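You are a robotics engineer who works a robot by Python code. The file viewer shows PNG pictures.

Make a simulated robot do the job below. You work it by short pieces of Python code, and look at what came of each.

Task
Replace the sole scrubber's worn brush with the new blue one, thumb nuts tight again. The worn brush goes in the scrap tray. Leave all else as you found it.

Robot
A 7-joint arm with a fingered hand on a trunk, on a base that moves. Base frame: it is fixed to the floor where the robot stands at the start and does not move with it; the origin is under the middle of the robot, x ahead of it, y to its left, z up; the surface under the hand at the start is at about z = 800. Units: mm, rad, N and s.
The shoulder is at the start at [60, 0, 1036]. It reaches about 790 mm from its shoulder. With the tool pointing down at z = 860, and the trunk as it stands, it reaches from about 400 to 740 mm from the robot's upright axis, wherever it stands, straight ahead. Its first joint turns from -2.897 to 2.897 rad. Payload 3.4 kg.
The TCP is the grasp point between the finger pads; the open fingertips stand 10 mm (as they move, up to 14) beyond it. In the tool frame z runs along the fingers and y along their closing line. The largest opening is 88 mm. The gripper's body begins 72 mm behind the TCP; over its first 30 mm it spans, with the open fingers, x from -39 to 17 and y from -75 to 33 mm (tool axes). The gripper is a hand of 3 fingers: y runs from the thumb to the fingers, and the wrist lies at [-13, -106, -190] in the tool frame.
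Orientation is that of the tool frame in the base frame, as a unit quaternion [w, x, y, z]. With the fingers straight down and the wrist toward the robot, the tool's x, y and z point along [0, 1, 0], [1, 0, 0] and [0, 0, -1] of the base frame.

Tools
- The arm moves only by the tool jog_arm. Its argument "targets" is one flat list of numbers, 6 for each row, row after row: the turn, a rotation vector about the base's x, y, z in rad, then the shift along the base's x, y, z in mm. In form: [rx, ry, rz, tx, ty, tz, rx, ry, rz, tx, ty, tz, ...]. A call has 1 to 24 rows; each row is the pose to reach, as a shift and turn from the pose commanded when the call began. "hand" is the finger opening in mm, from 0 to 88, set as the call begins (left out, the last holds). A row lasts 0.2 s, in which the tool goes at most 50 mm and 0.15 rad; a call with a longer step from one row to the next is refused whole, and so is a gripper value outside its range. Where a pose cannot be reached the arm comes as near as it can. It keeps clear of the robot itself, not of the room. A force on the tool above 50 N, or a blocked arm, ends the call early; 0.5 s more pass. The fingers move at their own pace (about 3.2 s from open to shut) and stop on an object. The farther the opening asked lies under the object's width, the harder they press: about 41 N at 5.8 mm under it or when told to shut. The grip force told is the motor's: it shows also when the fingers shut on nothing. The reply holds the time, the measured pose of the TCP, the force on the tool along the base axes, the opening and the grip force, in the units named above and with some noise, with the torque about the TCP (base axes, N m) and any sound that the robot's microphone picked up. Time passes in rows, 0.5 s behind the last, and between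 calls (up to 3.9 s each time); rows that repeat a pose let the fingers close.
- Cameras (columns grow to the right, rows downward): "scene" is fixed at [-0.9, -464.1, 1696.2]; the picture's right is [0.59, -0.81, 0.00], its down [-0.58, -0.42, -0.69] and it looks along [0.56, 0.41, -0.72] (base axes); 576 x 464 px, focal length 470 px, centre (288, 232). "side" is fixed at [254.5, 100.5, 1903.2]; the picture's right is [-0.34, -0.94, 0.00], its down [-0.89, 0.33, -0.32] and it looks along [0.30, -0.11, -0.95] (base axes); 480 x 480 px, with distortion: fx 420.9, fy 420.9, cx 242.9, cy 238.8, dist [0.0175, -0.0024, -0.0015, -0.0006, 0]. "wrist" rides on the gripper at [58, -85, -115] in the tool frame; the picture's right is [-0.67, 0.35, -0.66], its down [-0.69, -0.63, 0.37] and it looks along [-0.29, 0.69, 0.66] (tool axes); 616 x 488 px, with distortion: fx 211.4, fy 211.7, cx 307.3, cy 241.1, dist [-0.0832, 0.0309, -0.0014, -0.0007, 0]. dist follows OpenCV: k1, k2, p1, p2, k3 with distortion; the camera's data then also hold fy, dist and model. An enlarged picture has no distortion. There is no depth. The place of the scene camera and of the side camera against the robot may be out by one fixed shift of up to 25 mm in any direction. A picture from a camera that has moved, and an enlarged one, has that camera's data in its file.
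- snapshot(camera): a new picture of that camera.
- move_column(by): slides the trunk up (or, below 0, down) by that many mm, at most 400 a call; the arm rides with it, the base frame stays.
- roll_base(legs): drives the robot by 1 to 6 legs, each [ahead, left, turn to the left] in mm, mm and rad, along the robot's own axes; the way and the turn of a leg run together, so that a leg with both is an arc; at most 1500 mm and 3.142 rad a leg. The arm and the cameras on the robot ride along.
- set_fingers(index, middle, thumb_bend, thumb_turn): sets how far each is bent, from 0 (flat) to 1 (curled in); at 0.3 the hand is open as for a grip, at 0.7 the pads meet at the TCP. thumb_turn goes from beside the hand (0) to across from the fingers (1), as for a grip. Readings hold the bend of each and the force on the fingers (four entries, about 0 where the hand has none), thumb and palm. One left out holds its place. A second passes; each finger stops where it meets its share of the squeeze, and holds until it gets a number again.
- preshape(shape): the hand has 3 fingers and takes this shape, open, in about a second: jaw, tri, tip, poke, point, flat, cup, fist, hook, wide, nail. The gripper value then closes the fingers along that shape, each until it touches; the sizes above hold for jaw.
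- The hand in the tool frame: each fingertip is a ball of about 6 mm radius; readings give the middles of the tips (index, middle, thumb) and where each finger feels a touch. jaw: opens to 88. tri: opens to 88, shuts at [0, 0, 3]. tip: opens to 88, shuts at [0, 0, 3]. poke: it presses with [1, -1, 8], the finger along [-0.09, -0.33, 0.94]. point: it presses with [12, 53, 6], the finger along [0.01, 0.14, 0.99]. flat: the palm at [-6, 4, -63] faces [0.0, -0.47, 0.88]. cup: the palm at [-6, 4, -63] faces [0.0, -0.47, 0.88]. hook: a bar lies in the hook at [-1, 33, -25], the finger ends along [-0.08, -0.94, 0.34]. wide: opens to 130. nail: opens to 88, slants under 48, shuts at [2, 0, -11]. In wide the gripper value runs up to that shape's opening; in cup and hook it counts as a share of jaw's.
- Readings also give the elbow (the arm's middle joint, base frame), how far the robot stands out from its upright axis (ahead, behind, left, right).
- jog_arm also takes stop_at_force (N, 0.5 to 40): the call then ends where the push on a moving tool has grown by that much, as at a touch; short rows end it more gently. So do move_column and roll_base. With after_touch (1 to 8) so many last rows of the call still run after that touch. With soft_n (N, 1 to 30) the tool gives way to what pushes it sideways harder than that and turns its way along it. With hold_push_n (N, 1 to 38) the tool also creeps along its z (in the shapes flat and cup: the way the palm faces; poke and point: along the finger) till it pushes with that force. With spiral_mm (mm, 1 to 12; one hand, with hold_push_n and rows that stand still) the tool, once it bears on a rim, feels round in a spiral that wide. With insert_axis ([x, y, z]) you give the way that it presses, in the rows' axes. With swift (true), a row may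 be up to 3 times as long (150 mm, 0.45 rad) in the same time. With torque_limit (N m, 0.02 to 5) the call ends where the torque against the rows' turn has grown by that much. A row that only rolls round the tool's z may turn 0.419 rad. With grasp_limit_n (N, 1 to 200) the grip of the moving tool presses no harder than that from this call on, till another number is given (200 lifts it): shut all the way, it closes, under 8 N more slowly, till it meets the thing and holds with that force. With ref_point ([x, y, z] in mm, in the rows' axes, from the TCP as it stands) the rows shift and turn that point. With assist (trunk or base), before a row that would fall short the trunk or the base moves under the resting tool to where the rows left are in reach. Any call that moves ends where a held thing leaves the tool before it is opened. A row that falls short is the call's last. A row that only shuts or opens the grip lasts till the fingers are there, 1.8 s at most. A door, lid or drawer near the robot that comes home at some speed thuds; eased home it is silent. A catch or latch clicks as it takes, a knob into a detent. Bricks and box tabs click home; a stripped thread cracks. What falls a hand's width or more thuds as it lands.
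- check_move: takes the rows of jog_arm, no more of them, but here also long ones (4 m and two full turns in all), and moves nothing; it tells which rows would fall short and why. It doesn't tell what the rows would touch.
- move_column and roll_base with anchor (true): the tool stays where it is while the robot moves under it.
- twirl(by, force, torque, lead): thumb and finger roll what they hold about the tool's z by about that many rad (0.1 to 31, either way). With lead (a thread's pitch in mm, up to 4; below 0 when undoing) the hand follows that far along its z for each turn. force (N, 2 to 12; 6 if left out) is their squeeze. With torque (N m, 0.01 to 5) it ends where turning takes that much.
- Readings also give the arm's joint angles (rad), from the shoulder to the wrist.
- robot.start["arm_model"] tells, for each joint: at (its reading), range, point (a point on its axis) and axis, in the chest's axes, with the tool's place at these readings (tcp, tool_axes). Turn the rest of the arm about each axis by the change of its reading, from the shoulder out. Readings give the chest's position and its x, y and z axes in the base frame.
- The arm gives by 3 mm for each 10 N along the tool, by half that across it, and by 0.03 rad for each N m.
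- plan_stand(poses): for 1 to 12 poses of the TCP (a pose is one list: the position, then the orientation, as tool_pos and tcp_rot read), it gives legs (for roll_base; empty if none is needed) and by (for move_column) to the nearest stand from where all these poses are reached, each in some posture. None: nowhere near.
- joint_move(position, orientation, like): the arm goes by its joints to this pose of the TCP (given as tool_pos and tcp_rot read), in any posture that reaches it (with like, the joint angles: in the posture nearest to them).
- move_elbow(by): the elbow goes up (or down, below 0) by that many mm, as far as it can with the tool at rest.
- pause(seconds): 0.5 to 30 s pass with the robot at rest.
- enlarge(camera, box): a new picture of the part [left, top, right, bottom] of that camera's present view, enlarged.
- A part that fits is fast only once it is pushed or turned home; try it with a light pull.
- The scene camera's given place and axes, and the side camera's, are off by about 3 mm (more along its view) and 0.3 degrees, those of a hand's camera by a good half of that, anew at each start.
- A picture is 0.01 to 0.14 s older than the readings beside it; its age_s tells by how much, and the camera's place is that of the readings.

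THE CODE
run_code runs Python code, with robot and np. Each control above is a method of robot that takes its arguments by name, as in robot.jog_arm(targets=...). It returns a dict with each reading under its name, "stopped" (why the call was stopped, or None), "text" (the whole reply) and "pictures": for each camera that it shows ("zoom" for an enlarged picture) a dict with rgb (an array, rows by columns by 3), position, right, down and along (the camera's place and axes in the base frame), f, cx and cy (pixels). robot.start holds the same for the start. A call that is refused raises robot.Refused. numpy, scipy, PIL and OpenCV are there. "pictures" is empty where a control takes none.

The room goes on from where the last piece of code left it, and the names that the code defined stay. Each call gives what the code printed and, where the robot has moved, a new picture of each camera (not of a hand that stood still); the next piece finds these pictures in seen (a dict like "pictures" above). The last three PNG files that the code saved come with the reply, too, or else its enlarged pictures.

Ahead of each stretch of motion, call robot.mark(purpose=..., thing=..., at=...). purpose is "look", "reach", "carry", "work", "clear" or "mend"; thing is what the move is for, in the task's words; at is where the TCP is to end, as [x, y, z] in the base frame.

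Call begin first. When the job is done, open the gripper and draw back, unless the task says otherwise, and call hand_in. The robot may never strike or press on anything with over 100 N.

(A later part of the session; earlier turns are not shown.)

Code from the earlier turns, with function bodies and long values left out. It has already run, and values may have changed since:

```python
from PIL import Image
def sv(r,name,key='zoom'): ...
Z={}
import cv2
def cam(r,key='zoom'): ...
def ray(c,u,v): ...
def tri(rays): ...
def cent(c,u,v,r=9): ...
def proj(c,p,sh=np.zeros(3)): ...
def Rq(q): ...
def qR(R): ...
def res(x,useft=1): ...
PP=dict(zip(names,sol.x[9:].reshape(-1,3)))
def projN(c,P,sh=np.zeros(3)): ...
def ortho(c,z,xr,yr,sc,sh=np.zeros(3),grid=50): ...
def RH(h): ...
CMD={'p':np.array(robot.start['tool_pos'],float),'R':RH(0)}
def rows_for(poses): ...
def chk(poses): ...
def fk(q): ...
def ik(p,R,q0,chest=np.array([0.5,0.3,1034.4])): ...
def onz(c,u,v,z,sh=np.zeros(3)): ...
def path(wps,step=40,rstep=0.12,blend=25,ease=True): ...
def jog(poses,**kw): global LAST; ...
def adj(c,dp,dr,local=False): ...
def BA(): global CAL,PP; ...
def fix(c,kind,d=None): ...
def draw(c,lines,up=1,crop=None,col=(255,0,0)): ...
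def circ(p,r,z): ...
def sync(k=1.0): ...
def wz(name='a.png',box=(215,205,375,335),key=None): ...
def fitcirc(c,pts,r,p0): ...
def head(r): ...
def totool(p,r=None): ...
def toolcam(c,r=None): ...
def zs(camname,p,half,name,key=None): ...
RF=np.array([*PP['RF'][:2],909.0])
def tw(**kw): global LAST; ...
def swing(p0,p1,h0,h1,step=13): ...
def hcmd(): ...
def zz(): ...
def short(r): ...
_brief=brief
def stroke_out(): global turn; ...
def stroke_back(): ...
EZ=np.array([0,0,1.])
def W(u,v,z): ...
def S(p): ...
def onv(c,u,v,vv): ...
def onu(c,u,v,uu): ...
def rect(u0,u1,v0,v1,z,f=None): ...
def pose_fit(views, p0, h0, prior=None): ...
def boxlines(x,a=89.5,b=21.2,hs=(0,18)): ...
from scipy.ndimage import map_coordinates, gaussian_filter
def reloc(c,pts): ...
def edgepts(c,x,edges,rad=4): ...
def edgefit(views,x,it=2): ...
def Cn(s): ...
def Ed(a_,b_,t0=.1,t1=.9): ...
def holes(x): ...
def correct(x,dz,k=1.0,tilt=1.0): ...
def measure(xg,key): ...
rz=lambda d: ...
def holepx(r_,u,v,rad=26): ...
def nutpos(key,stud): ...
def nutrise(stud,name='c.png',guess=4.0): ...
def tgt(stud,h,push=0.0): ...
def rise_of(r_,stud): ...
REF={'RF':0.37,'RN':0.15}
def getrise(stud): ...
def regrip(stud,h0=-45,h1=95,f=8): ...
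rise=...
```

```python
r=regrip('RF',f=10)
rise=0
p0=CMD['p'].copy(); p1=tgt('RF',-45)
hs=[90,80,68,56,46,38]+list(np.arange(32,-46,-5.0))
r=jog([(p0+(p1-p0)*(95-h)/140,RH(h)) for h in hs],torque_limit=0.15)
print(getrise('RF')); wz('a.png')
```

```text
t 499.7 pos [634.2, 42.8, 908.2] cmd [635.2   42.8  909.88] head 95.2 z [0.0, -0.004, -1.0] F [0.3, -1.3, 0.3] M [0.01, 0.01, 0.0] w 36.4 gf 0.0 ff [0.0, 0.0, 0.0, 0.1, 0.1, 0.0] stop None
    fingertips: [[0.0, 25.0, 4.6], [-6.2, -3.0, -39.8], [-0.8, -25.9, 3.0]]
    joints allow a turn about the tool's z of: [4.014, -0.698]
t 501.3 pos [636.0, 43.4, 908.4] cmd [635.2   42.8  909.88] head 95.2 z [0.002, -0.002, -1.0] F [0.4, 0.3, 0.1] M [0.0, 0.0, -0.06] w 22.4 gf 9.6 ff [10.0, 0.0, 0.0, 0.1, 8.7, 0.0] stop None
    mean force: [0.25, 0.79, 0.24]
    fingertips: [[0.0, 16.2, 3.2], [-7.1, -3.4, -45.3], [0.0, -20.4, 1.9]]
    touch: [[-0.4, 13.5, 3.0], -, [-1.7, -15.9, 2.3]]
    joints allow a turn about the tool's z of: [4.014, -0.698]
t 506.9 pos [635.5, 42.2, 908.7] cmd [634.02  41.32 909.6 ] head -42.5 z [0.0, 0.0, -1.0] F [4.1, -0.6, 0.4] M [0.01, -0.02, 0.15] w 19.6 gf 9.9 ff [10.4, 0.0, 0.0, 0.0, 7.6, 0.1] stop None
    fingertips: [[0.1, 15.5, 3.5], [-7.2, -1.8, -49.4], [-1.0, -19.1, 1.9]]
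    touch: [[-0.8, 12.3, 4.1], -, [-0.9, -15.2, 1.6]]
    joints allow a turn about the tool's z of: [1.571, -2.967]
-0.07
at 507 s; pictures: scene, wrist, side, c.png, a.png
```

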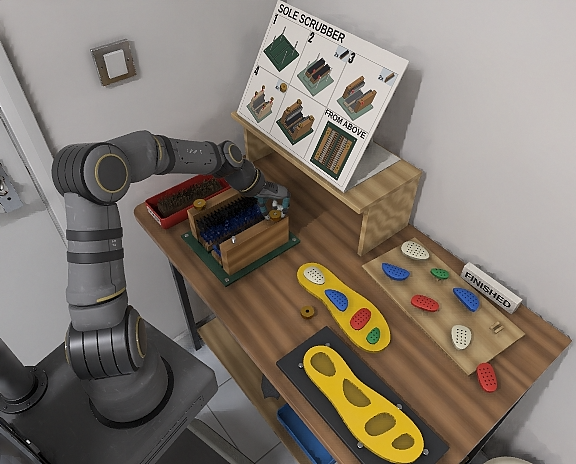

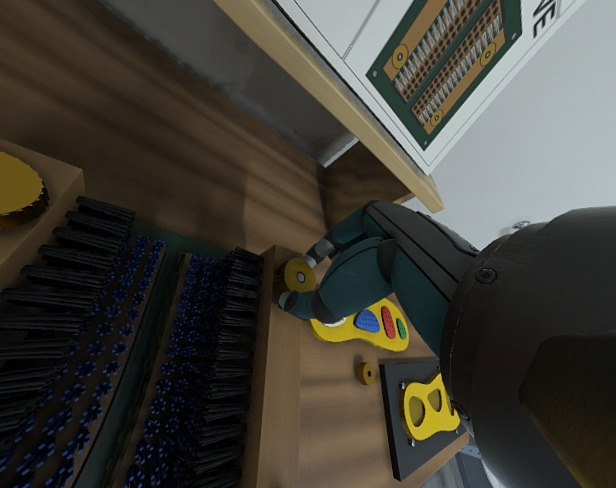

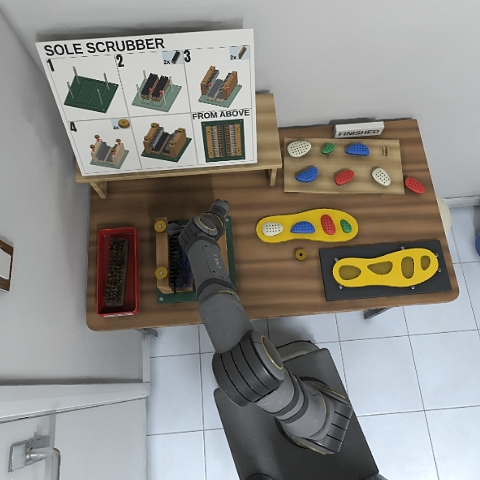

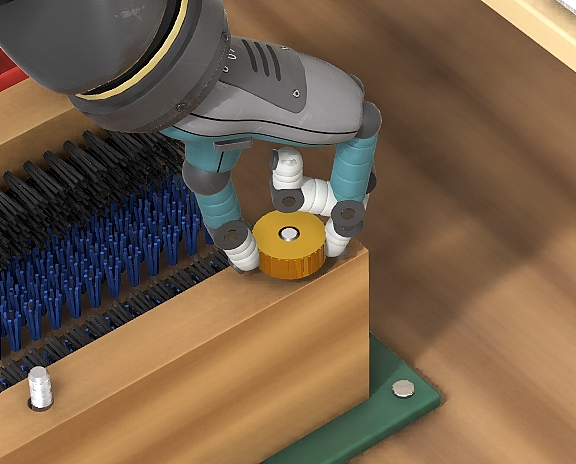

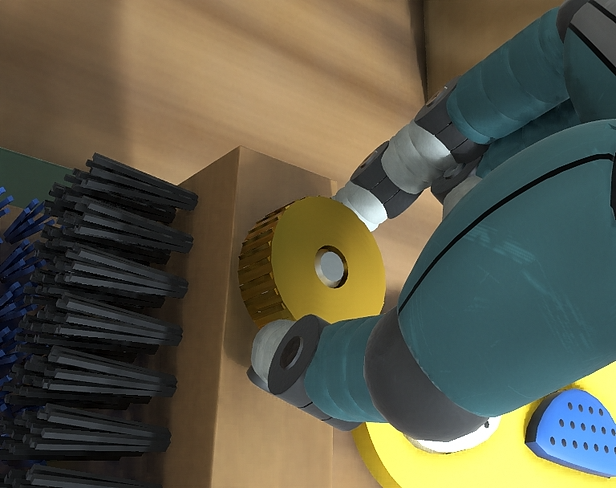

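```python
def snug(goal=0.25,f=15,n=6):
    h=hcmd(); p=CMD['p'].copy(); ims=[]
    for i in range(n):
        h-=3; r=jog([(p,RH(h))],grasp_limit_n=f)
        ims.append(cv2.resize(np.asarray(cam(wz('b.png'))['rgb'])[180:350,225:395].astype(np.uint8),None,fx=2,fy=2,interpolation=cv2.INTER_CUBIC))
        if r['moment'][2]>=goal or r['stopped'] or abs(r['fingertips'][0][0])>5: break
    Image.fromarray(np.hstack(ims)).save('a.png'); return r
r=snug(); print(getrise('RF'))
```

```text
t 507.5 pos [633.4, 39.6, 909.0] cmd [634.02  41.32 909.6 ] head -45.8 z [0.003, -0.001, -1.0] F [1.0, -3.8, 0.2] M [-0.03, 0.01, 0.03] w 21.4 gf 14.9 ff [16.1, 0.1, 0.0, 0.1, 13.1, 0.1] stop None
    fingertips: [[2.7, 14.6, 3.9], [-7.2, -1.8, -49.4], [-0.7, -17.2, 1.7]]
    touch: [[2.5, 13.2, 4.5], -, [-1.4, -14.8, 1.8]]
    joints allow a turn about the tool's z of: [1.571, -3.142]
t 508.3 pos [633.6, 39.9, 908.7] cmd [634.02  41.32 909.6 ] head -49.0 z [-0.002, -0.001, -1.0] F [-0.1, -4.5, 0.3] M [-0.05, -0.01, 0.1] w 21.5 gf 14.9 ff [16.0, 0.0, 0.0, 0.0, 13.4, 0.0] stop None
    fingertips: [[2.7, 14.6, 3.9], [-7.2, -1.8, -49.4], [-1.4, -18.2, 1.9]]
    touch: [[2.9, 13.1, 4.8], -, [-1.0, -14.4, 1.9]]
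    joints allow a turn about the tool's z of: [1.396, -3.142]
t 509.1 pos [633.6, 40.9, 907.1] cmd [634.02  41.32 909.6 ] head -51.6 z [-0.002, -0.001, -1.0] F [-0.1, -3.0, -0.7] M [-0.02, -0.01, 0.15] w 20.4 gf 15.3 ff [16.3, 0.0, 0.1, 0.0, 13.6, 0.1] stop None
    fingertips: [[0.2, 16.4, 2.3], [-7.2, -1.8, -49.4], [0.3, -18.4, 2.5]]
    touch: [[0.3, 13.3, 2.6], -, [1.5, -14.9, 2.1]]
    joints allow a turn about the tool's z of: [1.396, -3.142]
t 509.7 pos [633.2, 40.8, 907.3] cmd [634.02  41.32 909.6 ] head -54.5 z [-0.003, -0.003, -1.0] F [0.1, -3.0, -0.5] M [-0.02, 0.0, 0.17] w 20.4 gf 14.7 ff [14.9, 0.0, 0.0, 0.0, 12.8, 0.0] stop None
    fingertips: [[0.9, 16.4, 4.0], [-7.2, -1.8, -49.4], [2.8, -19.0, 1.6]]
    touch: [[1.2, 13.2, 4.0], -, [1.2, -14.7, 2.1]]
    joints allow a turn about the tool's z of: [1.396, -3.316]
t 510.2 pos [633.6, 39.8, 908.4] cmd [634.02  41.32 909.6 ] head -57.5 z [0.001, -0.002, -1.0] F [1.3, -2.3, -0.1] M [0.03, -0.02, 0.23] w 20.5 gf 15.3 ff [15.4, 0.0, 0.0, 0.0, 13.0, 0.0] stop None
    fingertips: [[0.9, 16.4, 4.0], [-7.2, -1.8, -49.4], [2.8, -19.0, 1.6]]
    touch: [[0.3, 12.7, 3.8], -, [1.9, -15.0, 2.0]]
    joints allow a turn about the tool's z of: [1.396, -3.316]
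t 510.8 pos [633.8, 40.1, 908.5] cmd [634.02  41.32 909.6 ] head -60.3 z [-0.001, -0.002, -1.0] F [1.4, -2.1, 0.2] M [-0.02, 0.01, 0.21] w 20.5 gf 14.7 ff [15.6, 0.0, 0.0, 0.0, 13.4, 0.1] stop None
    fingertips: [[0.9, 16.4, 4.0], [-7.2, -1.8, -49.4], [1.3, -19.2, 1.9]]
    touch: [[1.3, 13.5, 4.0], -, [2.2, -15.6, 2.5]]
    joints allow a turn about the tool's z of: [1.222, -3.316]
-0.07
at 511 s; pictures: scene, wrist, side, b.png, c.png
```

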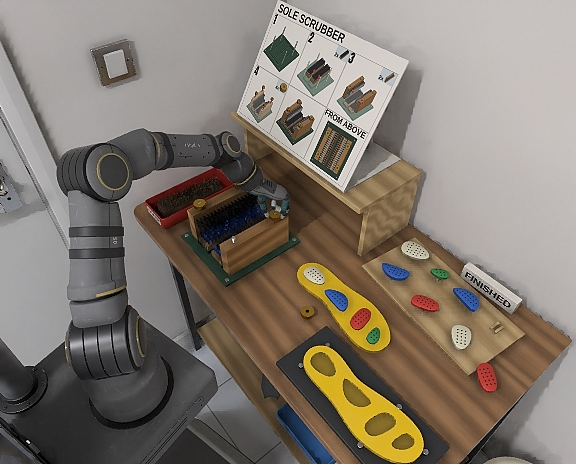

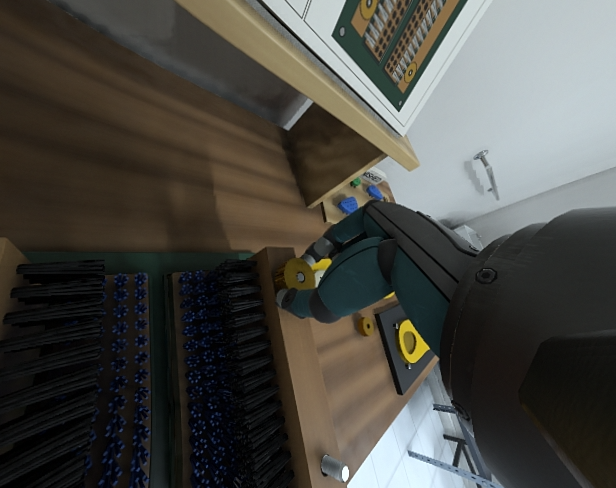

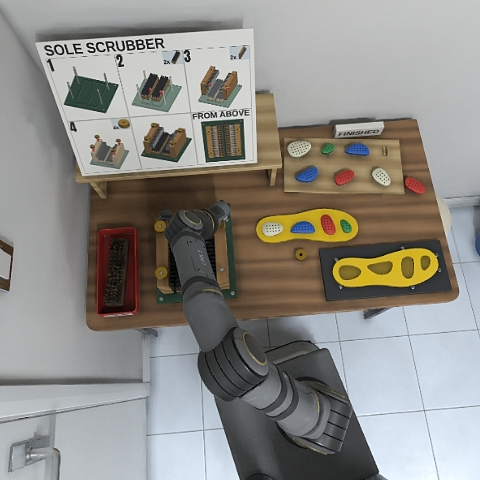

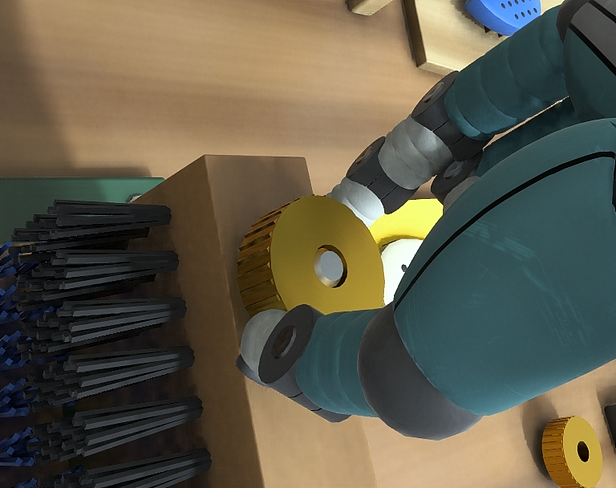

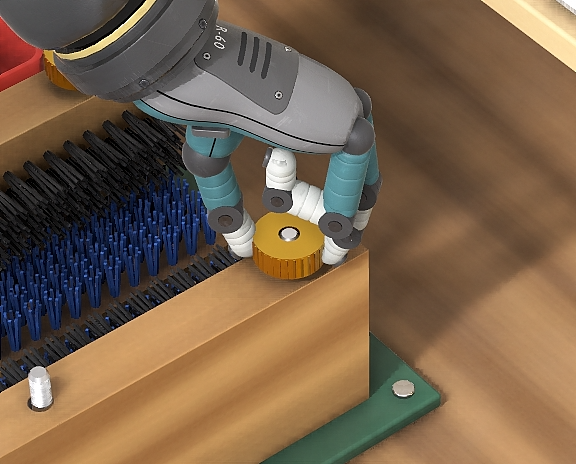

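```python
robot.mark(purpose='clear',thing='far thumb nut',at=(RF+EZ*35).tolist())
r=jog([(CMD['p'],CMD['R'])],hand=42)
print(getrise('RF'))
A=np.array([505.8,-141.0,814.0])
robot.mark(purpose='reach',thing='near thumb nut',at=A.tolist())
p=CMD['p'].copy()
P=path([((p[0],p[1],945),RH(hcmd()+3)),((A[0]+15,A[1]+20,915),RH(32)),(A+EZ*22,RH(45))],step=38,rstep=0.14,blend=22)
print([np.round(S(q)) for q,_ in P])
r=jog(P); print(r['joint angles'])
wz('a.png',key='w62'); g=proj(fix(Z['w62'],'w'),PP['A']); uv=holepx(Z['w62'],*g); Ap=onz(fix(Z['w62'],'w'),*uv,816.0); print(g,uv,Ap)
```

```text
t 512.2 pos [633.3, 40.9, 909.3] cmd [634.02  41.32 909.6 ] head -60.8 z [-0.003, -0.003, -1.0] F [-0.1, 0.5, 0.5] M [0.01, -0.01, 0.04] w 42.6 gf 0.2 ff [0.0, 0.0, 0.0, 0.1, 0.0, 0.1] stop None
    mean force: [0.67, -0.67, -0.48]
    fingertips: [[0.2, 27.7, 3.1], [-6.8, -2.9, -41.1], [-0.9, -27.4, 2.0]]
    joints allow a turn about the tool's z of: [1.222, -3.316]
-0.07
[array([ 60., -73., 923.]), array([ 57., -82., 943.]), array([ 52., -97., 941.]), array([  46., -112.,  939.]), array([  41., -127.,  936.]), array([  35., -143.,  934.]), array([  30., -158.,  931.]), array([  25., -173.,  929.]), array([  19., -188.,  926.]), array([  14., -203.,  924.]), array([   8., -219.,  922.]), array([   3., -234.,  919.]), array([  -3., -249.,  917.]), array([  -8., -263.,  900.]), array([ -12., -273.,  867.]), array([ -14., -280.,  846.]), array([ -15., -283.,  836.])]
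t 516.2 pos [504.6, -142.6, 834.5] cmd [ 505.8 -141.   836. ] head 45.0 z [-0.002, 0.001, -1.0] F [0.1, -0.6, 0.9] M [-0.02, 0.0, 0.01] w 42.7 gf 0.1 ff [0.1, 0.0, 0.0, 0.0, 0.1, 0.1] stop None
    fingertips: [[0.2, 27.7, 3.1], [-7.7, -3.7, -40.6], [-0.9, -27.4, 2.0]]
    joints allow a turn about the tool's z of: [0.873, -2.618]
[0.579, 0.496, -0.086, 1.991, 0.99, 0.85, -2.194]
[271.66 282.6 ] [277.49 283.77] [ 507.19 -141.43  816.  ]
at 516 s; pictures: scene, wrist, side, c.png, a.png
```

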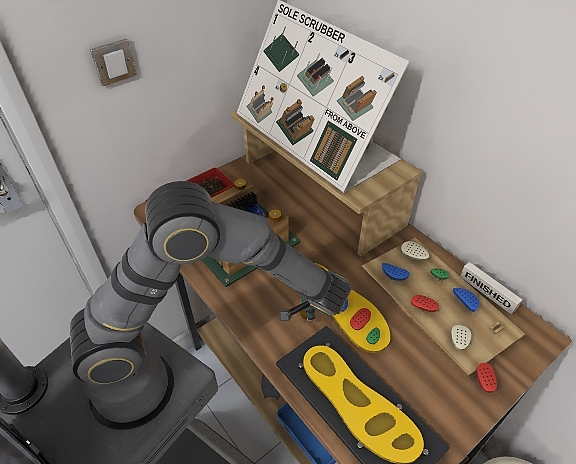

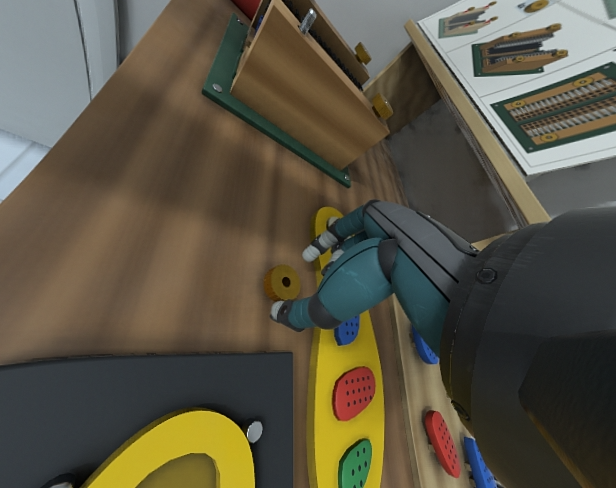

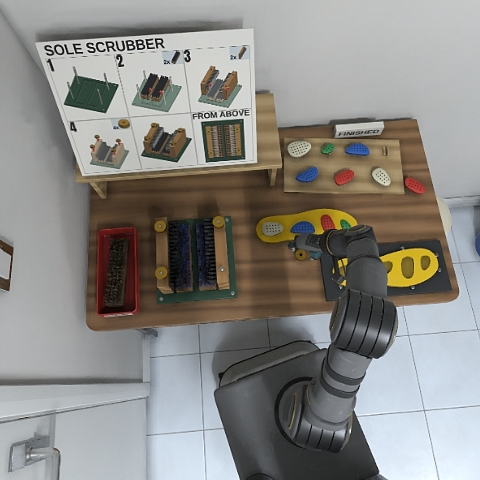

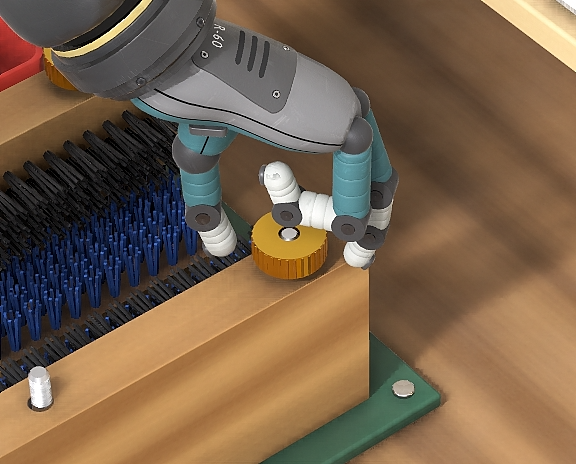

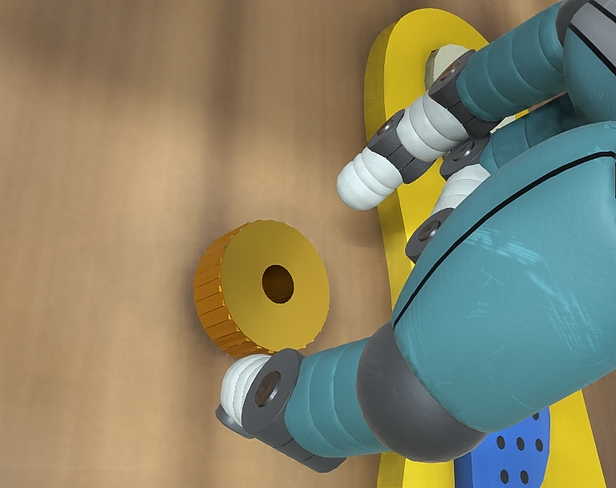

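```python
sync(0.6); A=np.array([506.5,-141.2,814.0])
r=jog([(A+EZ*d,RH(45)) for d in (17,10,4,1,0)],hand=38)
wz('a.png',key='w63'); uv=holepx(Z['w63'],331,268); zs('side',A,40,'c.png')
print(uv,totool(onz(fix(Z['w63'],'w'),*uv,816.0)))
```

```text
t 517.5 pos [507.0, -141.8, 814.5] cmd [ 506.5 -141.2  814. ] head 45.2 z [-0.003, -0.001, -1.0] F [1.2, -0.5, -0.1] M [-0.03, -0.01, -0.05] w 36.7 gf 0.2 ff [0.0, 0.0, 0.0, 0.0, 0.0, 0.0] stop None
    fingertips: [[0.0, 25.1, 2.2], [-7.0, -2.9, -38.5], [0.3, -24.6, 4.0]]
    joints allow a turn about the tool's z of: [0.873, -2.618]
[327.93 266.52] [ 0.21  0.11 -1.5 ]
at 517 s; pictures: scene, wrist, side, a.png, c.png
```

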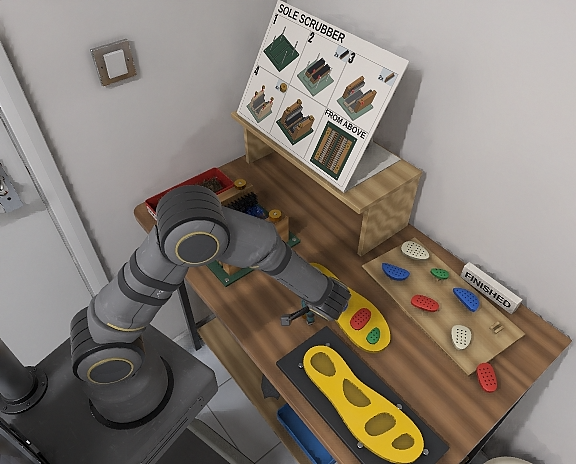

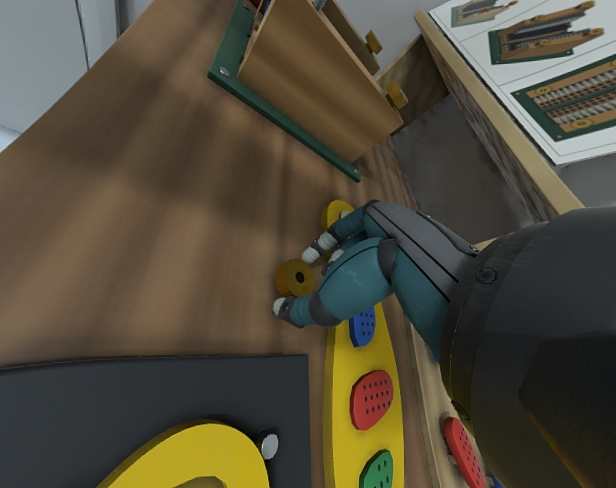

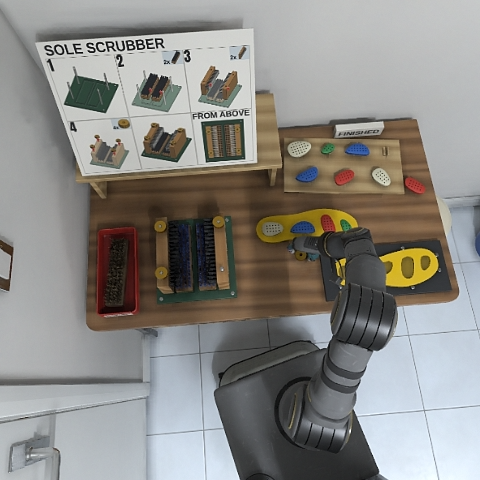

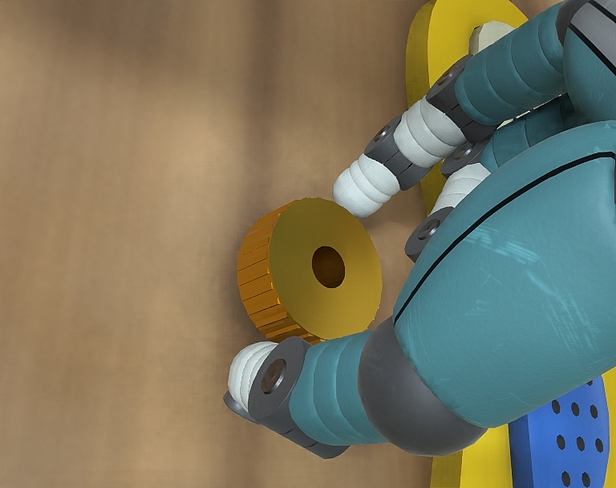

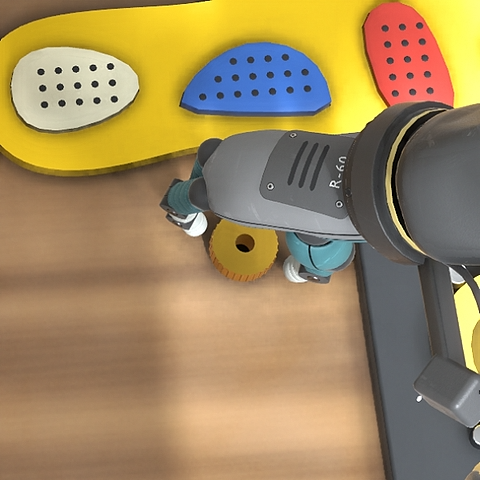

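```python
p=CMD['p']-0.3*EZ
r=jog([(p,RH(45))]*2,hand=0,grasp_limit_n=8)
if r['gripper_force']<6: r=jog([(p,RH(45))]*2)
if r['gripper_force']>6:
    RN=np.r_[PP['RN'][:2],909.7]
    robot.mark(purpose='carry',thing='near thumb nut',at=(RN+EZ*4.4).tolist())
    p=CMD['p'].copy(); g=np.array([RN[0]+0.6,RN[1]+0.9,931.5])
    P=path([((p[0],p[1],900),RH(52)),((512,-30,948),RH(80)),((g[0],g[1],948),RH(100)),(g,RH(100))],step=36,blend=40)
    print([np.round(S(q)) for q,_ in P])
    r=jog([(p+EZ*4,RH(45))]+P+[P[-1]]); print(r['joint angles'])
    wz('a.png',key='w64'); zs('side',RN+EZ*15,40,'c.png','s64'); t_,a_,b_=nutpos('64','RN')
    chk([(RN,RH(100)),(RN,RH(30)),(RN,RH(170)),(RN,RH(30)),(RN,RH(170)),(RN,RH(15))])
```

```text
t 518.9 pos [506.3, -141.5, 815.1] cmd [ 506.5 -141.2  813.7] head 45.2 z [-0.003, -0.001, -1.0] F [0.6, -0.2, 0.3] M [0.0, -0.02, -0.01] w 23.1 gf 8.6 ff [6.6, 0.1, 0.0, 0.0, 6.4, 0.0] stop None
    fingertips: [[0.5, 18.0, 4.5], [-6.4, -2.9, -45.0], [0.2, -18.6, 2.1]]
    touch: [[-0.8, 14.1, 3.1], -, [1.2, -14.0, 1.3]]
    joints allow a turn about the tool's z of: [0.873, -2.618]
[array([ -15., -283.,  827.]), array([ -15., -283.,  859.]), array([ -16., -276.,  891.]), array([ -21., -256.,  911.]), array([ -26., -232.,  922.]), array([ -31., -208.,  933.]), array([ -37., -183.,  942.]), array([ -43., -154.,  947.]), array([ -49., -123.,  948.]), array([-55., -92., 947.]), array([-59., -72., 941.]), array([-59., -72., 932.])]
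t 522.0 pos [518.7, 73.6, 931.4] cmd [518.8   73.89 931.5 ] head 100.0 z [0.004, 0.0, -1.0] F [0.7, -0.2, 0.3] M [-0.02, -0.03, 0.0] w 23.2 gf 8.3 ff [7.1, 0.1, 0.1, 0.0, 7.0, 0.0] stop None
    fingertips: [[0.4, 17.1, 3.1], [-6.7, -2.5, -48.7], [-0.7, -18.6, 1.5]]
    touch: [[-0.6, 13.5, 3.4], -, [0.0, -15.2, 3.2]]
    joints allow a turn about the tool's z of: [1.396, -2.094]
[0.218, 0.377, 0.176, 1.794, 0.607, 1.208, -2.087]
[242.91 241.59] [328.91 270.95] tri [-0.64 -0.26 19.99] [1.47, 1.47] side [-2.61  0.01 21.69] wrist [ 0.28 -1.54 21.69]
every row is in reach
fingertips at the last pose, as now bent (base frame): [[535.0, 78.0, 906.0], [519.0, 66.0, 958.0], [501.0, 68.0, 907.0]]
at 522 s; pictures: scene, wrist, side, a.png, c.png, b.png
```

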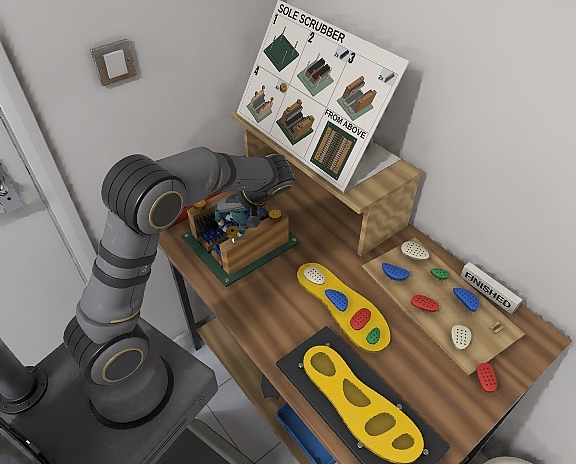

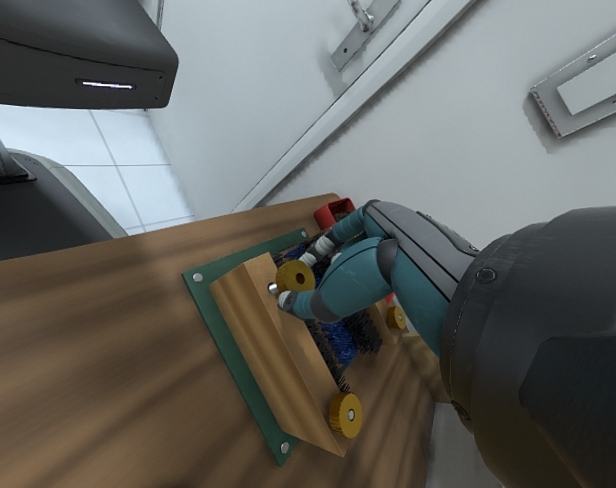

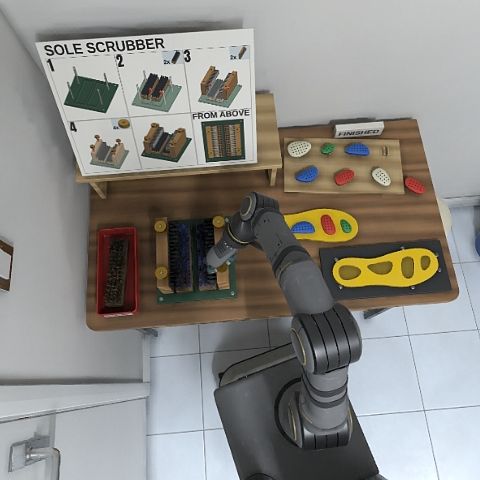

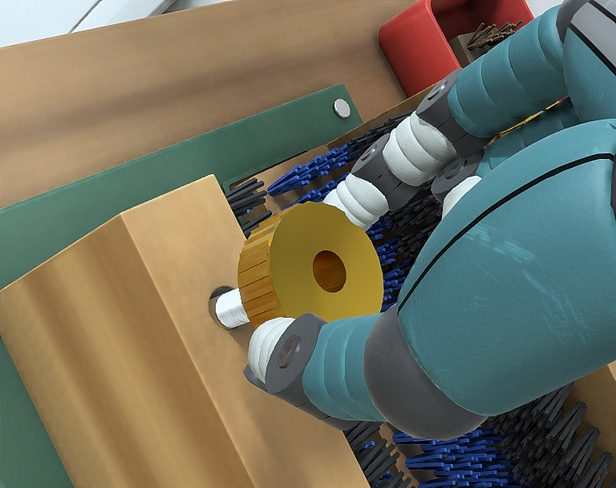

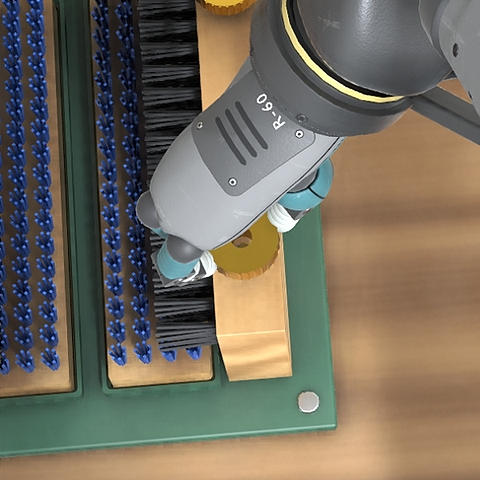

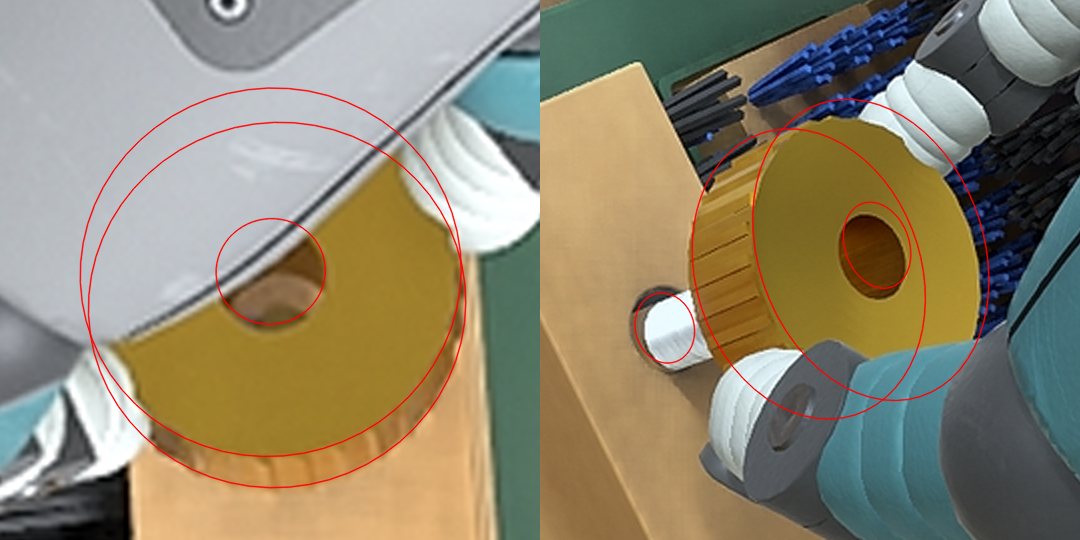

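```python
p=CMD['p']+[0.1,0.2,0]
r=jog([(p-EZ*k,RH(100)) for k in (2,4,5.3,6.6,8,9.5,11,12.5,14,15.3,16.5,17.5)],stop_at_force=3)
wz('a.png',key='w65'); print(getrise('RN'))
```

```text
t 524.6 pos [519.1, 74.8, 915.5] cmd [518.9   74.09 914.  ] head 100.0 z [0.006, 0.001, -1.0] F [-0.6, -0.3, 1.2] M [0.02, 0.02, 0.0] w 24.8 gf 7.8 ff [6.9, 0.0, 0.0, 0.0, 7.8, 0.0] stop None
    fingertips: [[0.4, 17.1, 3.1], [-6.7, -2.5, -48.7], [0.9, -19.7, 2.3]]
    touch: [[-0.1, 13.7, 3.7], -, [1.7, -15.5, 2.0]]
    joints allow a turn about the tool's z of: [1.396, -2.094]
4.8999999999999995
at 525 s; pictures: scene, wrist, side, a.png, c.png
```

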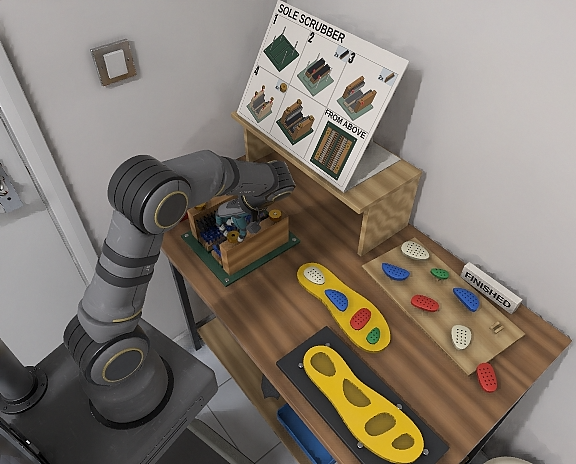

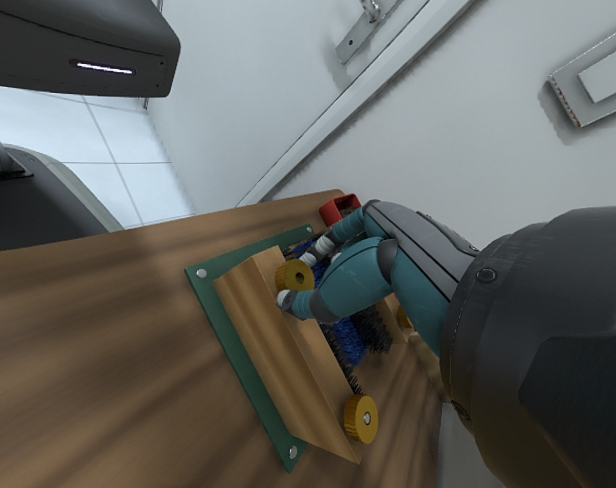

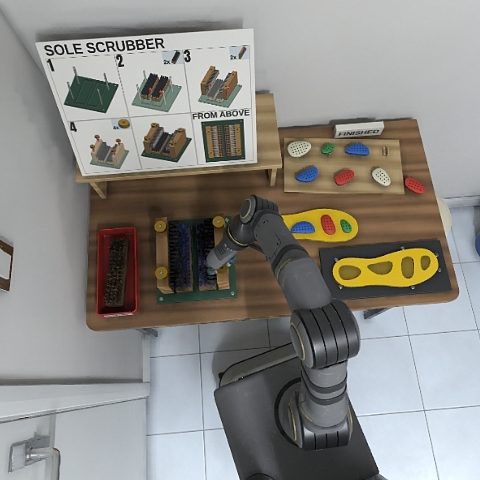

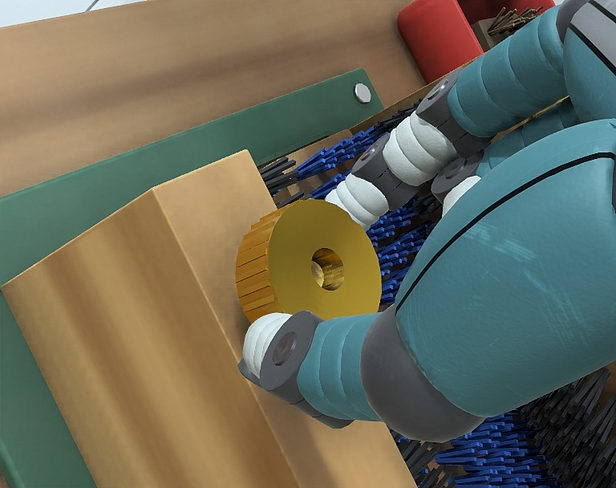

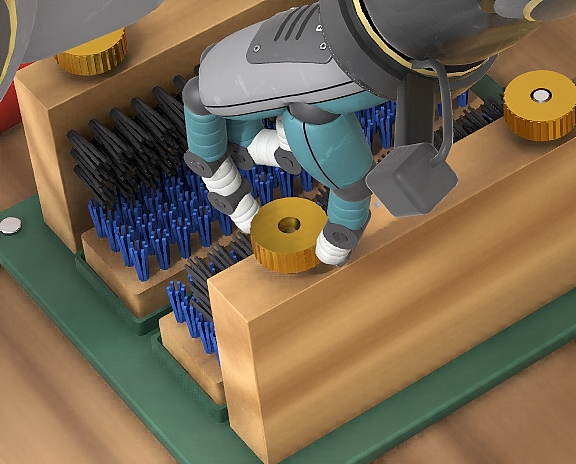

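```python
robot.mark(purpose='work',thing='near thumb nut',at=RN.tolist())
CMD['p'][2]+=0.7
def tgt(stud,h,push=0.0): return np.r_[518.8,73.4+0.7*(h-30)/140,909.9+rise-push]
brief=short; rise=4.5
r=jog(swing(CMD['p'],tgt('RN',30,0.8),100,30)); print(r['joint angles'])
r=regrip('RN',30,170); print(r['joint angles']); m=getrise('RN'); print('rise',m); wz('a.png'); Image.open('c.png').save('b.png')
if not r['stopped'] and np.linalg.norm(r['force'])<6:
    rise=min(m,4.6)-0.486
    r=jog(swing(CMD['p'],tgt('RN',30,0.5),170,30)); print(r['joint angles'])
    r=regrip('RN',30,170); print(r['joint angles']); m=getrise('RN'); print('rise',m)
brief=_brief
```

```text
526.5 [518.9, 74.1, 915.2] h 30 F [1.0, -0.2, 2.3] M [0.01, 0.0, 0.02] gf 7.6 tips [0.9, 18.0, 2.9] [0.1, -19.0, 1.8] elb [189.5, 0.2, 1299.6] None None
[0.138, 0.028, 0.171, 2.313, 0.934, 0.36, -1.311]
   530.3 [519.4, 75.2, 914.6] h 170 F [0.3, -0.4, -0.3] M [-0.01, -0.01, -0.02] gf 0.1 tips [0.8, 25.0, 3.2] [0.0, -24.8, 2.1] elb [340.7, -4.2, 1211.3] None None
   532.1 [519.0, 75.3, 914.3] h 170 F [-1.1, 0.2, -0.6] M [-0.01, 0.06, 0.04] gf 8.0 tips [1.5, 18.1, 3.1] [-0.3, -17.9, 2.3] elb [340.7, -4.2, 1211.3] None None
[0.047, 0.702, 0.279, 1.363, 0.059, 1.696, -2.756]
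rise 4.6
   535.0 [519.1, 72.6, 913.6] h 30 F [2.9, -1.0, 3.1] M [0.0, 0.05, 0.03] gf 8.5 tips [0.8, 16.7, 3.1] [-0.3, -17.9, 2.3] elb [187.6, 0.3, 1296.4] None None
[0.145, 0.028, 0.182, 2.318, 0.939, 0.349, -1.309]
   538.9 [519.5, 75.4, 913.1] h 170 F [0.0, 0.5, 0.8] M [0.03, 0.0, -0.02] gf 0.2 tips [-0.4, 25.7, 3.0] [0.2, -26.3, 3.2] elb [342.9, -0.0, 1213.2] None None
   540.6 [519.1, 75.4, 913.0] h 170 F [-1.8, -0.7, -0.2] M [0.02, -0.02, 0.04] gf 7.6 tips [0.0, 18.7, 2.6] [0.2, -17.5, 3.2] elb [342.9, -0.0, 1213.2] None None
[0.049, 0.707, 0.281, 1.358, 0.058, 1.696, -2.756]
rise 4.1499999999999995
at 541 s; pictures: scene, wrist, side, a.png, b.png, c.png
```

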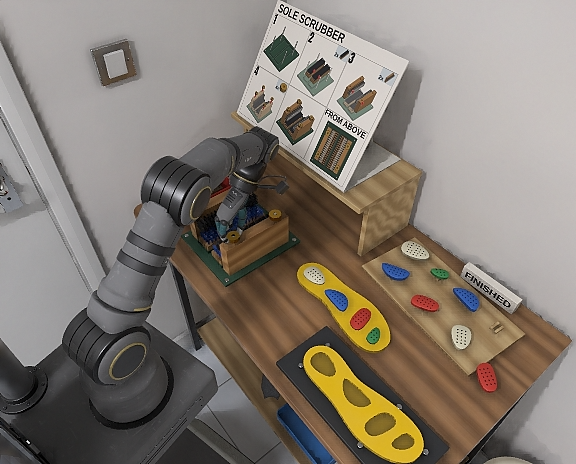

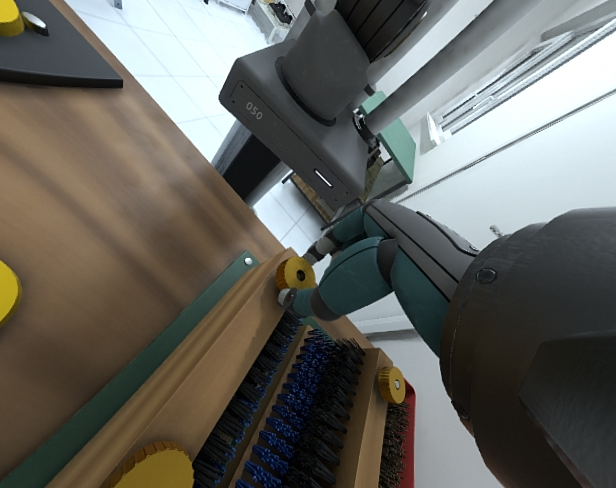

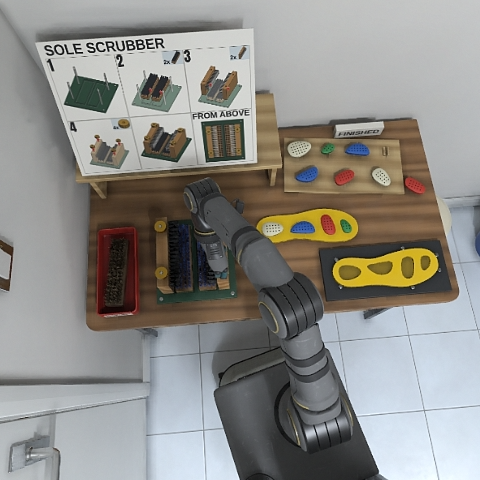

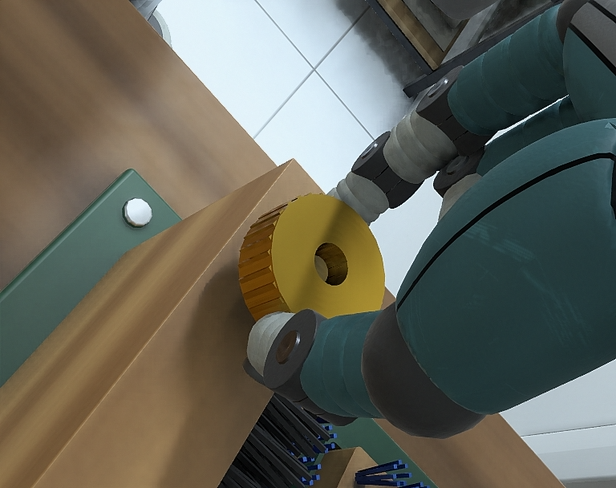

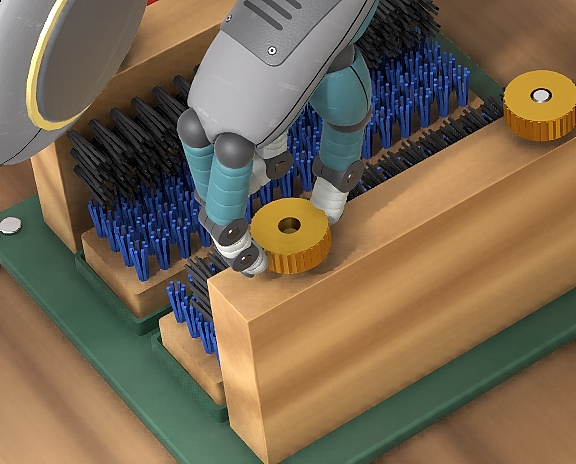

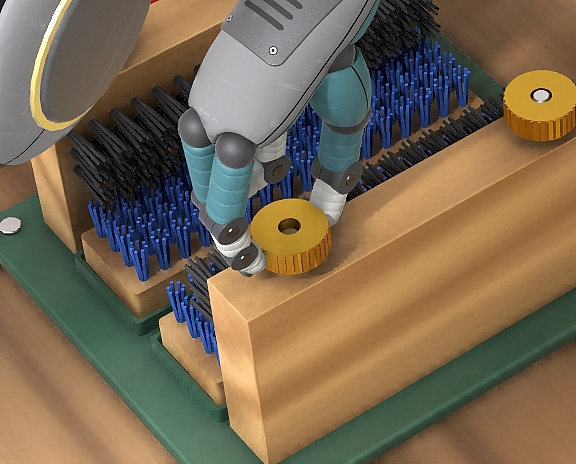

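```python
rise=4.15; brief=short
for i in range(9):
    if rise<0.45: break
    rise-=0.486
    r=jog(swing(CMD['p'],tgt('RN',30,0.0),170,30))
    if r['stopped'] or np.linalg.norm(r['force'])>7 or r['moment'][2]>0.1: print('stop'); break
    r=regrip('RN',30,170,f=8 if rise>0.45 else 10)
    m=getrise('RN'); print('rise',round(m,2),'expected',round(rise,2))
    if r['stopped'] or np.linalg.norm(r['force'])>7 or abs(m-rise)>0.35: rise=m; break
    rise=m
brief=_brief; wz('a.png')
```

```text
543.5 [519.4, 72.6, 914.6] h 30 F [1.9, -1.3, 1.2] M [-0.01, 0.03, 0.03] gf 8.0 tips [0.1, 17.2, 2.7] [-1.1, -17.5, 3.3] elb [189.4, -0.6, 1296.3] None None
   547.6 [519.0, 75.2, 912.8] h 170 F [-1.0, 0.2, -0.4] M [-0.01, -0.05, -0.04] gf 0.0 tips [-0.3, 25.5, 3.9] [-0.1, -25.8, 3.6] elb [342.8, 0.4, 1214.1] None None
   549.1 [518.6, 75.2, 912.5] h 170 F [-1.1, -0.3, 0.3] M [0.0, 0.05, 0.03] gf 8.5 tips [-0.8, 17.6, 3.9] [-1.0, -17.5, 2.7] elb [344.0, -1.7, 1213.9] None None
rise 3.7 expected 3.66
   552.0 [519.1, 73.7, 912.6] h 30 F [3.1, -2.0, 1.5] M [0.0, -0.03, 0.0] gf 7.5 tips [0.1, 16.9, 4.3] [-1.0, -17.5, 2.7] elb [187.5, -0.6, 1295.3] None None
   556.1 [519.6, 74.8, 912.2] h 170 F [0.1, -0.8, -1.2] M [-0.02, 0.01, 0.03] gf 0.0 tips [-0.1, 24.1, 3.1] [0.6, -26.2, 3.5] elb [341.2, 2.7, 1215.5] None None
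   557.7 [519.5, 74.7, 912.0] h 170 F [-1.3, -0.3, -1.0] M [0.02, 0.02, 0.03] gf 8.1 tips [0.2, 16.8, 3.3] [-0.2, -18.2, 1.8] elb [341.2, 2.7, 1215.5] None None
rise 3.15 expected 3.21
   561.0 [520.2, 73.5, 911.8] h 30 F [0.6, -0.1, 0.9] M [-0.01, 0.01, 0.03] gf 8.2 tips [0.2, 16.8, 3.3] [-0.8, -18.3, 1.5] elb [188.2, -0.7, 1296.8] None None
   565.0 [519.7, 74.3, 910.0] h 170 F [0.3, -0.6, 0.3] M [0.02, 0.0, -0.01] gf 0.1 tips [-0.2, 24.5, 3.4] [0.1, -25.2, 2.2] elb [340.1, -0.1, 1211.2] None None
   567.4 [517.8, 75.8, 910.4] h 170 F [1.6, 0.2, 0.2] M [0.0, 0.0, 0.01] gf 8.0 tips [-0.4, 16.6, 2.8] [-0.4, -17.8, 1.8] elb [339.0, 3.9, 1212.7] None None
rise 2.7 expected 2.66
   570.2 [519.7, 73.5, 910.8] h 30 F [-1.2, -1.8, -0.7] M [-0.02, 0.02, 0.01] gf 8.0 tips [1.0, 16.6, 3.1] [-0.1, -18.4, 2.1] elb [191.5, -0.9, 1293.5] None None
   574.1 [519.0, 74.4, 911.1] h 170 F [-0.3, -1.0, 0.1] M [0.04, -0.06, 0.01] gf 0.0 tips [-0.1, 24.9, 2.8] [0.1, -25.9, 2.8] elb [340.2, 0.0, 1215.0] None None
   575.7 [519.1, 73.9, 910.5] h 170 F [-0.1, 0.2, -0.4] M [-0.03, -0.03, 0.02] gf 8.3 tips [-0.2, 18.4, 3.3] [-0.4, -18.3, 2.0] elb [340.2, 0.0, 1215.0] None None
rise 2.25 expected 2.21
   579.2 [517.9, 73.1, 910.6] h 30 F [-1.0, 0.1, -0.2] M [-0.02, -0.02, -0.01] gf 7.8 tips [0.4, 16.6, 2.3] [-0.4, -17.7, 2.0] elb [190.5, 3.3, 1295.2] None None
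   583.3 [519.7, 74.3, 910.4] h 170 F [0.3, 0.1, -0.6] M [-0.01, 0.02, 0.01] gf 0.0 tips [-0.2, 24.5, 3.0] [-0.4, -25.9, 2.9] elb [340.8, -0.8, 1211.0] None None
   584.9 [519.3, 74.5, 910.2] h 170 F [-0.9, 0.1, -0.1] M [0.02, 0.03, 0.0] gf 8.2 tips [-0.2, 18.1, 3.9] [-0.2, -17.5, 1.7] elb [340.8, -0.8, 1211.0] None None
rise 1.75 expected 1.76
   587.9 [519.9, 73.2, 910.3] h 30 F [-2.8, 0.0, -0.3] M [0.02, 0.02, 0.06] gf 7.7 tips [0.9, 17.3, 2.6] [0.2, -18.9, 2.9] elb [191.5, -0.5, 1295.5] None None
   591.8 [519.6, 74.3, 909.2] h 170 F [0.1, 0.0, 0.3] M [0.01, -0.03, 0.0] gf 0.0 tips [1.0, 25.4, 3.1] [-0.1, -26.1, 3.1] elb [344.5, 0.1, 1211.6] None None
   593.3 [519.4, 74.2, 909.0] h 170 F [-0.6, -1.1, 0.2] M [0.02, 0.02, 0.01] gf 8.4 tips [0.5, 18.2, 3.3] [0.6, -18.2, 2.0] elb [344.5, 0.1, 1211.6] None None
rise 1.3 expected 1.26
   596.2 [518.3, 72.5, 909.2] h 30 F [-1.7, -0.9, 0.5] M [0.0, 0.05, 0.04] gf 7.9 tips [0.1, 16.4, 2.5] [-0.1, -16.9, 2.8] elb [189.7, 0.2, 1294.6] None None
   600.5 [519.2, 74.4, 910.6] h 170 F [0.2, 0.1, 1.3] M [0.01, -0.01, 0.01] gf 0.0 tips [0.1, 24.1, 3.1] [0.6, -25.4, 2.0] elb [342.0, 1.9, 1213.2] None None
   602.3 [519.4, 74.7, 911.1] h 170 F [-1.1, 0.6, -0.7] M [0.02, 0.0, -0.05] gf 6.9 tips [0.0, 17.6, 3.5] [0.3, -18.1, 1.2] elb [341.1, 0.5, 1214.9] None None
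rise 0.75 expected 0.81
   605.4 [519.9, 73.3, 909.4] h 30 F [0.0, -2.2, 1.1] M [-0.03, 0.03, 0.05] gf 8.3 tips [0.8, 18.0, 4.1] [0.5, -18.5, 2.3] elb [193.6, 1.5, 1292.0] None None
   609.5 [521.0, 73.1, 908.9] h 170 F [0.9, 0.3, -0.3] M [0.01, 0.02, 0.02] gf 0.1 tips [-0.8, 25.9, 3.9] [0.7, -25.7, 2.9] elb [340.7, 1.1, 1212.5] None None
   611.3 [519.2, 73.6, 908.3] h 170 F [-0.8, 1.9, 0.3] M [0.0, 0.05, -0.02] gf 10.4 tips [-0.8, 17.8, 4.6] [0.0, -17.1, 2.1] elb [340.7, 1.1, 1212.5] None None
rise 0.3 expected 0.26
at 611 s; pictures: scene, wrist, side, c.png, a.png
```

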